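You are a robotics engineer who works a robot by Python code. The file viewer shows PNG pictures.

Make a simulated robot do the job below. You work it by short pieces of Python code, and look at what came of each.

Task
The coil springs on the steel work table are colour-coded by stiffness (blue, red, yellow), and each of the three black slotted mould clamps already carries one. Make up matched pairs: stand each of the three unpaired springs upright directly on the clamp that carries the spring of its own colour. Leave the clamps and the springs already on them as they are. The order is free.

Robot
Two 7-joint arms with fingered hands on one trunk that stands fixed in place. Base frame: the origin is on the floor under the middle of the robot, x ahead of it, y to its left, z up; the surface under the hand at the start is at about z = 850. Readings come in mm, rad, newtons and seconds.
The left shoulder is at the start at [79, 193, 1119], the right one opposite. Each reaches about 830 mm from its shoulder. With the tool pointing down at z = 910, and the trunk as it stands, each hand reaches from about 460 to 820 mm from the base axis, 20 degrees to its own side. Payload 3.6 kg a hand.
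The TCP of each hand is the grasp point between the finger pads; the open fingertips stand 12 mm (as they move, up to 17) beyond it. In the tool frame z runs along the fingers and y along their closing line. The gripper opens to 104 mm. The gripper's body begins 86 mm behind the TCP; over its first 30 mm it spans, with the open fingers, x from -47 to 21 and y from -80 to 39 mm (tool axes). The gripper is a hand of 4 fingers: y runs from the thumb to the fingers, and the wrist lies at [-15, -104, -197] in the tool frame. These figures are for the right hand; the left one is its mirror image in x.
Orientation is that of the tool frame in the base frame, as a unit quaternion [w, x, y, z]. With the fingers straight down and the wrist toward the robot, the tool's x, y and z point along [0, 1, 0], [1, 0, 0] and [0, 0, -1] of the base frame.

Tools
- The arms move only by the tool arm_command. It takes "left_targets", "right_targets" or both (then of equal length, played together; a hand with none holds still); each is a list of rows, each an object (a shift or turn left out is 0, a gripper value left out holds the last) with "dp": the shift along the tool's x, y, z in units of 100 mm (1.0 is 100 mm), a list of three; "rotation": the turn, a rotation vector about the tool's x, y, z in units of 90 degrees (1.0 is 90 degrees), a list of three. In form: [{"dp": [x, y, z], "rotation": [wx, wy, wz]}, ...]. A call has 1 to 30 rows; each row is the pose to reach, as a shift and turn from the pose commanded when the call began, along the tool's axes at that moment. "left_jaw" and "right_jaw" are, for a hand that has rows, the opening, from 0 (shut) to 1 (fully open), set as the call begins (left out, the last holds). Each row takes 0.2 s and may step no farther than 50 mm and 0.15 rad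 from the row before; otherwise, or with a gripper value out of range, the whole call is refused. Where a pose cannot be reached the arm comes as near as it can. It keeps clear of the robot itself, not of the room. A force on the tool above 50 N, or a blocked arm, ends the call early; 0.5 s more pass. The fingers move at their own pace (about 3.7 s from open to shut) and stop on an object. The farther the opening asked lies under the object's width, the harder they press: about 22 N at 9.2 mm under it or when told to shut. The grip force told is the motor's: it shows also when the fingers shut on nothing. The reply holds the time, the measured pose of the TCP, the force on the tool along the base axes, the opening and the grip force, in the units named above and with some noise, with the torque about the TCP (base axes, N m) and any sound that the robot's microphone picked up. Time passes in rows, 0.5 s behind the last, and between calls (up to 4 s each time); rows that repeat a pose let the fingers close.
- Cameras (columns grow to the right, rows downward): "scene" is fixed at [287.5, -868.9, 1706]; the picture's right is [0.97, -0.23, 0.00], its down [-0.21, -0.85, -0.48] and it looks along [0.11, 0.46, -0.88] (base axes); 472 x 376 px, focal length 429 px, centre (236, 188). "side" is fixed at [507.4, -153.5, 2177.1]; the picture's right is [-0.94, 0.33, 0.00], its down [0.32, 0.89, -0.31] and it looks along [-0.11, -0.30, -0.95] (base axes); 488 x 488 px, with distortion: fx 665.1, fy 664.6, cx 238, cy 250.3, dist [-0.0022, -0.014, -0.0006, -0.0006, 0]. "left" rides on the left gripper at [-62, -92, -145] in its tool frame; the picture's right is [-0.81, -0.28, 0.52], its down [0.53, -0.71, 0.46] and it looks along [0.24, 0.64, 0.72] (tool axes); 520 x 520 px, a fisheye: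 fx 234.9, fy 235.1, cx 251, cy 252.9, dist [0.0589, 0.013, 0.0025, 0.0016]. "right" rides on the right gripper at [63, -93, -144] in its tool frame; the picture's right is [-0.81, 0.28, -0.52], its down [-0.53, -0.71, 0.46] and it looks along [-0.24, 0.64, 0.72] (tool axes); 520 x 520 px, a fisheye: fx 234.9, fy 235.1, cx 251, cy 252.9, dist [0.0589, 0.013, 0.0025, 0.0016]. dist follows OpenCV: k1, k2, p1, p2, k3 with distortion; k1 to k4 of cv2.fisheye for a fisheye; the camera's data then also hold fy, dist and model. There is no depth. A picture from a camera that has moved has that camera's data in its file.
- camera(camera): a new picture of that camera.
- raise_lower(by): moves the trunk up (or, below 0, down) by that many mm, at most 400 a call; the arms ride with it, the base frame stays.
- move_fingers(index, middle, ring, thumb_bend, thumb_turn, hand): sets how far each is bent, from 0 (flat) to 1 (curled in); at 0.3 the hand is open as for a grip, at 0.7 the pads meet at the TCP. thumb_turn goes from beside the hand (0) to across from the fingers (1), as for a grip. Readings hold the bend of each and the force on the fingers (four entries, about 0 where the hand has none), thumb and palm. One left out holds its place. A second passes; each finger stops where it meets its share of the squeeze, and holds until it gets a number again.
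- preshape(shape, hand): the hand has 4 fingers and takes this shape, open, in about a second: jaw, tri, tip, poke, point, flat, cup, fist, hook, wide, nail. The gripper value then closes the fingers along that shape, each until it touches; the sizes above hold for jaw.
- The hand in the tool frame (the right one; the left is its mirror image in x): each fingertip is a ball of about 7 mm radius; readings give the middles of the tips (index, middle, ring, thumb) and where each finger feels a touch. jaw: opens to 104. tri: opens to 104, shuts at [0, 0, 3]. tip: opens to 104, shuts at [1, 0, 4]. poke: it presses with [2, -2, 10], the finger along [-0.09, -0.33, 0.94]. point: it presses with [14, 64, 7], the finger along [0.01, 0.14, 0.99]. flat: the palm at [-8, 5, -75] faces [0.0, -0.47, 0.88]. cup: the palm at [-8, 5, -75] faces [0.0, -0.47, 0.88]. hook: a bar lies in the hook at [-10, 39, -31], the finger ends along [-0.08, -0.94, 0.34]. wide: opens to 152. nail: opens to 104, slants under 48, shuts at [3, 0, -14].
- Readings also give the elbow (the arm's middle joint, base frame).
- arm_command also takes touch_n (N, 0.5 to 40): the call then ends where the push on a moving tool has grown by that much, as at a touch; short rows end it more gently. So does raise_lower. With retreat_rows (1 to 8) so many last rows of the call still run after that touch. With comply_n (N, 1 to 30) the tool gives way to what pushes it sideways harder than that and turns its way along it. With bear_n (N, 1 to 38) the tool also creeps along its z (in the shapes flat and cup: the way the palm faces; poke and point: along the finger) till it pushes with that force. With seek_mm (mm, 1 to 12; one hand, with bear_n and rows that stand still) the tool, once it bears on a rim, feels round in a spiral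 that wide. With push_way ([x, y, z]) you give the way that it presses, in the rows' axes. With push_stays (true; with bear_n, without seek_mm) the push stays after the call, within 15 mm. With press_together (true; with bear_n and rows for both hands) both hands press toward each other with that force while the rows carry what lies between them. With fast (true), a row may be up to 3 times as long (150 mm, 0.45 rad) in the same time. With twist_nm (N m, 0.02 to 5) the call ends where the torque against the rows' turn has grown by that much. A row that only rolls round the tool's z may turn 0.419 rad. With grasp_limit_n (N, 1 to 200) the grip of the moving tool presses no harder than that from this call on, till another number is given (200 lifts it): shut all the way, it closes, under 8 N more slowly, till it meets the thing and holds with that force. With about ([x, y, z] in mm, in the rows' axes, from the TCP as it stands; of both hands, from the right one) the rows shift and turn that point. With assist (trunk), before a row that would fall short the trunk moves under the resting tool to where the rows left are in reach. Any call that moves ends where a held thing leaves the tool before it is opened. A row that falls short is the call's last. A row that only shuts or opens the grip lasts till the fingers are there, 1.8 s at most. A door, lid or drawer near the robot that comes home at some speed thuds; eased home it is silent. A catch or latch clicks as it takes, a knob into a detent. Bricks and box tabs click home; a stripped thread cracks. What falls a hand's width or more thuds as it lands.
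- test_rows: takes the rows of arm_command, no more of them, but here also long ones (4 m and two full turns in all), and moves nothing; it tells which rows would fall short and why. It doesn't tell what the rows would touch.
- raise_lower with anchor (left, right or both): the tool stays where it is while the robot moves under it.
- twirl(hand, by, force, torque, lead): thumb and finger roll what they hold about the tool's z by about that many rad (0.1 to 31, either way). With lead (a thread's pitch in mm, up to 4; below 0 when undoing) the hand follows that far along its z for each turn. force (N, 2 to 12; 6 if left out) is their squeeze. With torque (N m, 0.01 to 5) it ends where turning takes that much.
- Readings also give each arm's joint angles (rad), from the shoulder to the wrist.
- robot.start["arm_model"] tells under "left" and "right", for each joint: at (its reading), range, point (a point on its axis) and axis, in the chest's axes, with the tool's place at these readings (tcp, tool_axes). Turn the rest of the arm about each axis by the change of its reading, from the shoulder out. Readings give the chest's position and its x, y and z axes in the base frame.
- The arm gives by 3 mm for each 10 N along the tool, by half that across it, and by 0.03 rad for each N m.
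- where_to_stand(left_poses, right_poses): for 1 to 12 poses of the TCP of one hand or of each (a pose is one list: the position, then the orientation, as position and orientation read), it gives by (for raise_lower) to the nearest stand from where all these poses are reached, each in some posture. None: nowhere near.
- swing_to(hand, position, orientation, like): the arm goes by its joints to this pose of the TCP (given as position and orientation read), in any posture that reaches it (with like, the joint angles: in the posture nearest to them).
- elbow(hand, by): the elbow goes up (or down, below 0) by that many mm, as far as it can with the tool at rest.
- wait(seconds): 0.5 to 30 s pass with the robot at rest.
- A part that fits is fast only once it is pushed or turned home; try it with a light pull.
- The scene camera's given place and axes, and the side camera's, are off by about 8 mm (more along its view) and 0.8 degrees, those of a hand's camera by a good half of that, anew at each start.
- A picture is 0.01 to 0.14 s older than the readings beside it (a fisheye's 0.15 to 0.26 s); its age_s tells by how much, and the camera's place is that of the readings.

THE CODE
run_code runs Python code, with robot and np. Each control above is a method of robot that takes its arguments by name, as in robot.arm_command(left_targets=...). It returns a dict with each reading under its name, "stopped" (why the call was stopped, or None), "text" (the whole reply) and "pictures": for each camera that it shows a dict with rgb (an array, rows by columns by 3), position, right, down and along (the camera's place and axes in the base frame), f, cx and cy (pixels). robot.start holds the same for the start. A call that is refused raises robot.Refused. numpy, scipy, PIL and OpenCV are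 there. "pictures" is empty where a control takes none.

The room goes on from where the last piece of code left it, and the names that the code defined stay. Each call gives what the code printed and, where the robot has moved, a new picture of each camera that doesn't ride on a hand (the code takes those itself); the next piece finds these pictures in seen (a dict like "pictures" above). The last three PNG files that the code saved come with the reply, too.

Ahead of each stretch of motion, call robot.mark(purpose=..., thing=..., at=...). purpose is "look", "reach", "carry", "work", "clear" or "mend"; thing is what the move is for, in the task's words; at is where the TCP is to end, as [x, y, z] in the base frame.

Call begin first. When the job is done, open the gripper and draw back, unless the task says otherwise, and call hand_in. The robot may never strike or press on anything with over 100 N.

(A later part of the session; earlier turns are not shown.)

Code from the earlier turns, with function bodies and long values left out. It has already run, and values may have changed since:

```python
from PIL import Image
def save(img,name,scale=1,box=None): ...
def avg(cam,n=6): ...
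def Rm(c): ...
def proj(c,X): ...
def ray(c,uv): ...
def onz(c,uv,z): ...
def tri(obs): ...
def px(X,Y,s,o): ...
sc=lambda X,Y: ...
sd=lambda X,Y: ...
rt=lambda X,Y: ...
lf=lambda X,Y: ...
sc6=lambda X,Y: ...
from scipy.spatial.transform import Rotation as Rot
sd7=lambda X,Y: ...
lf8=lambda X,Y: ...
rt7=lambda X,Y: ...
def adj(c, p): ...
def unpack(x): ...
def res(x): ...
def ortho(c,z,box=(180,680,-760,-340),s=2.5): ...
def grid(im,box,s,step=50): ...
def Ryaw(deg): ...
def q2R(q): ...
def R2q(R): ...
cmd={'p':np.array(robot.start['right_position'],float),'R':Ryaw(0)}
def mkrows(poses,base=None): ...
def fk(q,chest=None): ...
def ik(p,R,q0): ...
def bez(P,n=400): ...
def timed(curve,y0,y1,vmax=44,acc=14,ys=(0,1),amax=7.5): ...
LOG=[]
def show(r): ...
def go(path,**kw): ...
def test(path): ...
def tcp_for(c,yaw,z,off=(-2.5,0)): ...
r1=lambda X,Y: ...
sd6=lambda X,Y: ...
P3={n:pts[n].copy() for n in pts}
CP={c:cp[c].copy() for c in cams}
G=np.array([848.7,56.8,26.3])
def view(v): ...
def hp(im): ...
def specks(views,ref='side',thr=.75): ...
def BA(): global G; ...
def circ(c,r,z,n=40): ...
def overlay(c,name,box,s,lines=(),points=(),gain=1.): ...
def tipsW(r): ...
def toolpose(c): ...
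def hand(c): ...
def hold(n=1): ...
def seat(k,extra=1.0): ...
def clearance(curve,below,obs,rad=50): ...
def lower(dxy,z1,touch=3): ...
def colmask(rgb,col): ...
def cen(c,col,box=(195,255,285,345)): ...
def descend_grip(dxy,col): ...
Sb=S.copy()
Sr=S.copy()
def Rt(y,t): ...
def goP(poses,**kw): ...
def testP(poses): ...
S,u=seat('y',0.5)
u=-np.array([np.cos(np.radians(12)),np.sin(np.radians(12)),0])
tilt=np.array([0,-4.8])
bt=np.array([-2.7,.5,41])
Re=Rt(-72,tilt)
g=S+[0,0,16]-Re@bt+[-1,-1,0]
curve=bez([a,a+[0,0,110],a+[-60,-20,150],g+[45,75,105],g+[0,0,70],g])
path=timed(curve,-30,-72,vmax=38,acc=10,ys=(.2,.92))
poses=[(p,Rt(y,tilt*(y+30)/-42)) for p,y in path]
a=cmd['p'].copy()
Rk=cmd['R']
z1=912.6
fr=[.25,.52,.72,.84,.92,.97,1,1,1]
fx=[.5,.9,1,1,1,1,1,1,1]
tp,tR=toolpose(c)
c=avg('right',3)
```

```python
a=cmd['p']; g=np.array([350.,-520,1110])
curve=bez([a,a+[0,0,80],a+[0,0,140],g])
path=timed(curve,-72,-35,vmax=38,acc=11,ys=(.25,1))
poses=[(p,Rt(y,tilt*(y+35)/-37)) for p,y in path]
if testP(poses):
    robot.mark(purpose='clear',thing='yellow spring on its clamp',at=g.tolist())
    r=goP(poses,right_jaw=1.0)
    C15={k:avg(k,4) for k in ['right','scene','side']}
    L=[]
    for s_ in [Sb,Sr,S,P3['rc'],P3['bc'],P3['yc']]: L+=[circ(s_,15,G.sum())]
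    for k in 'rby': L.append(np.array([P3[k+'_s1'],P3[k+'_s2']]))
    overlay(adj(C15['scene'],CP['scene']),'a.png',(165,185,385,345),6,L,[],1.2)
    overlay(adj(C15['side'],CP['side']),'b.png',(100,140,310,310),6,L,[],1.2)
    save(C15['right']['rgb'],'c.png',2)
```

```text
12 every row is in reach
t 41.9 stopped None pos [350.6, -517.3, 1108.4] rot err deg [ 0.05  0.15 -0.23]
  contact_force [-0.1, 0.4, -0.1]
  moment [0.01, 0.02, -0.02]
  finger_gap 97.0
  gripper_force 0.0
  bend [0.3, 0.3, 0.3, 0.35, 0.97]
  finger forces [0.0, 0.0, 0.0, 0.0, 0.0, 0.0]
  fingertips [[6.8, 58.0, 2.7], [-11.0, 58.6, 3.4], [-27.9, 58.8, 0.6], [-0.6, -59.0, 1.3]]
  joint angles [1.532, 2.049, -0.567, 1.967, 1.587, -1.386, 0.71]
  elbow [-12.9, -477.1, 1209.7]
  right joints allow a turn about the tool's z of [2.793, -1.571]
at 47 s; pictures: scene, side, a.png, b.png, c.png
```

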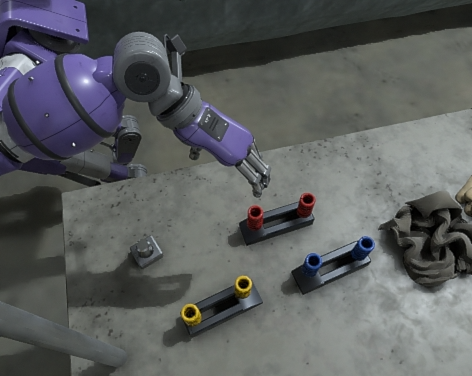

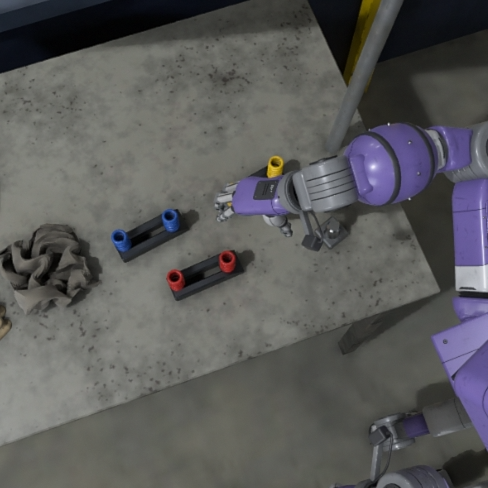

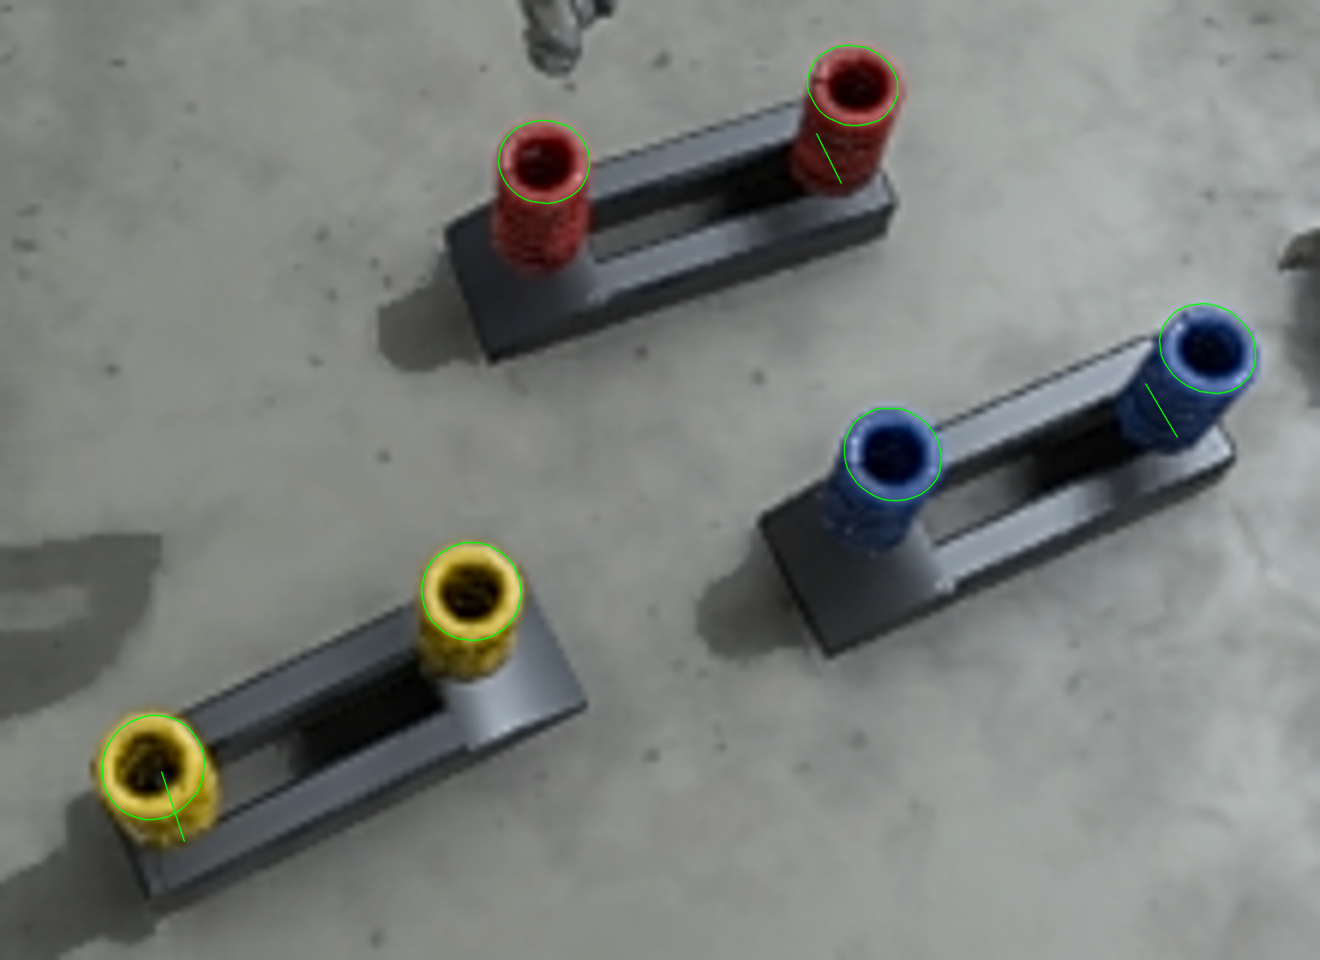

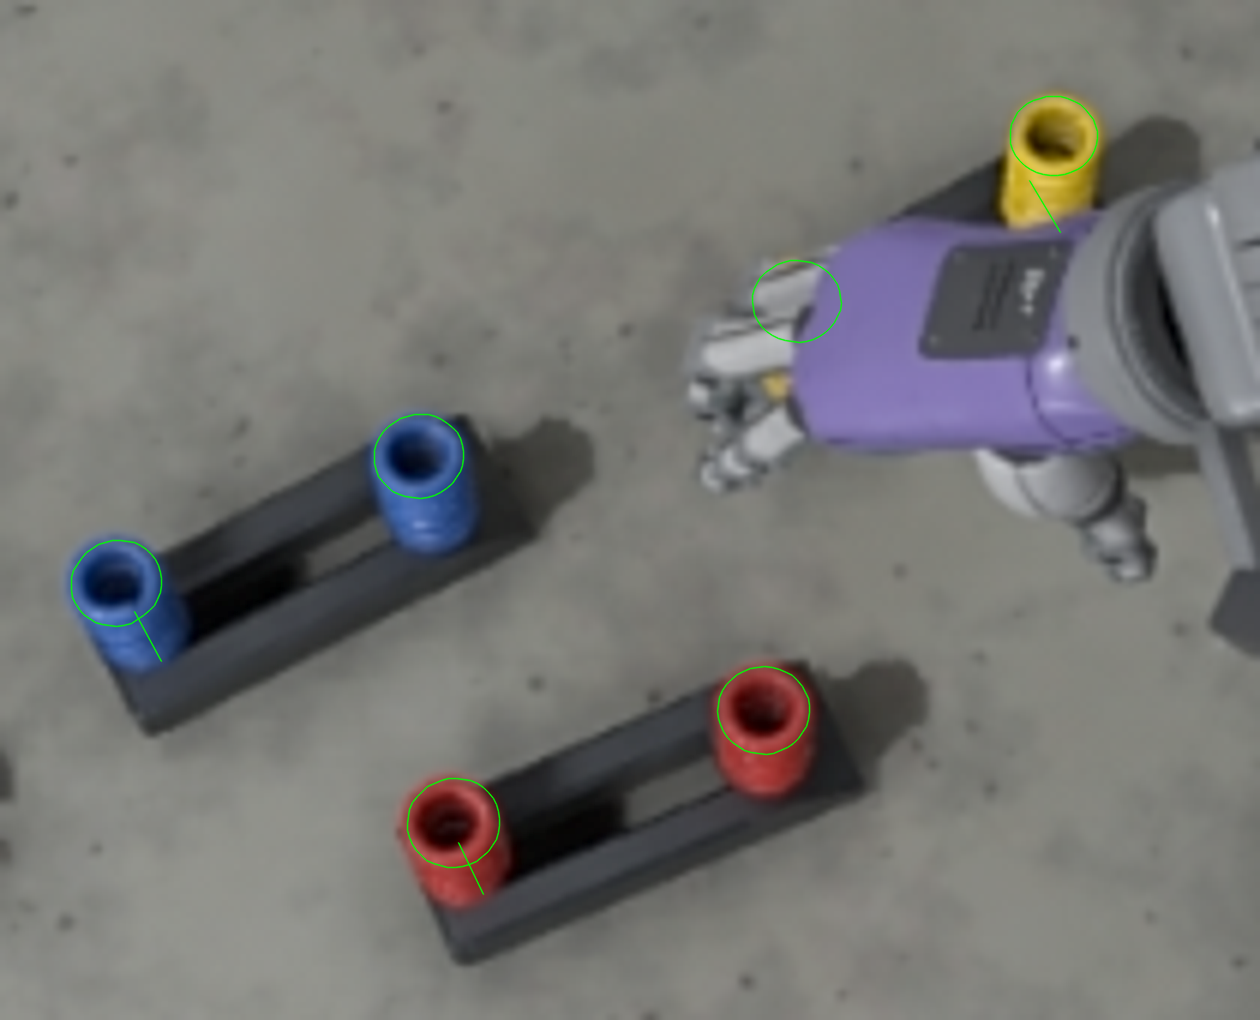

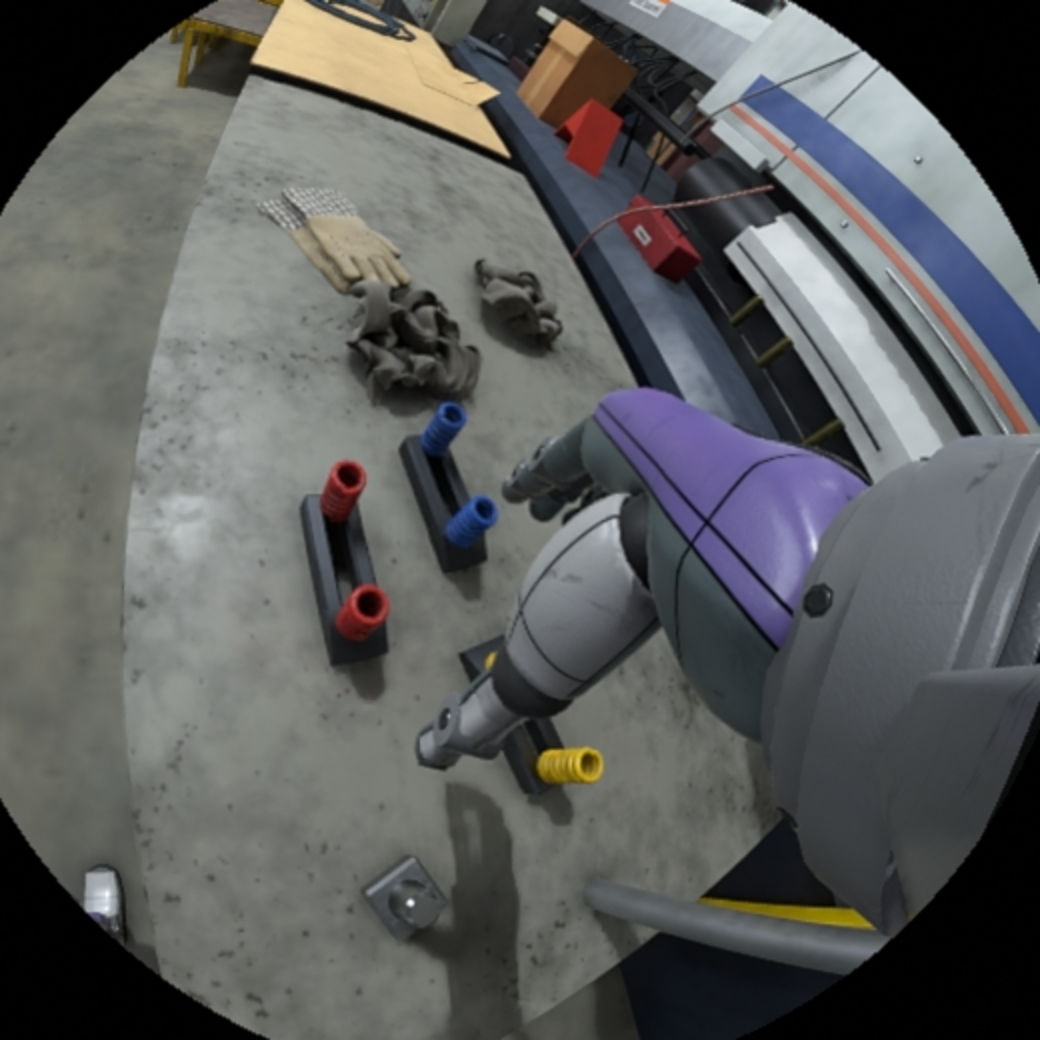

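Request:
hand_in()

```text
Handed in.
```

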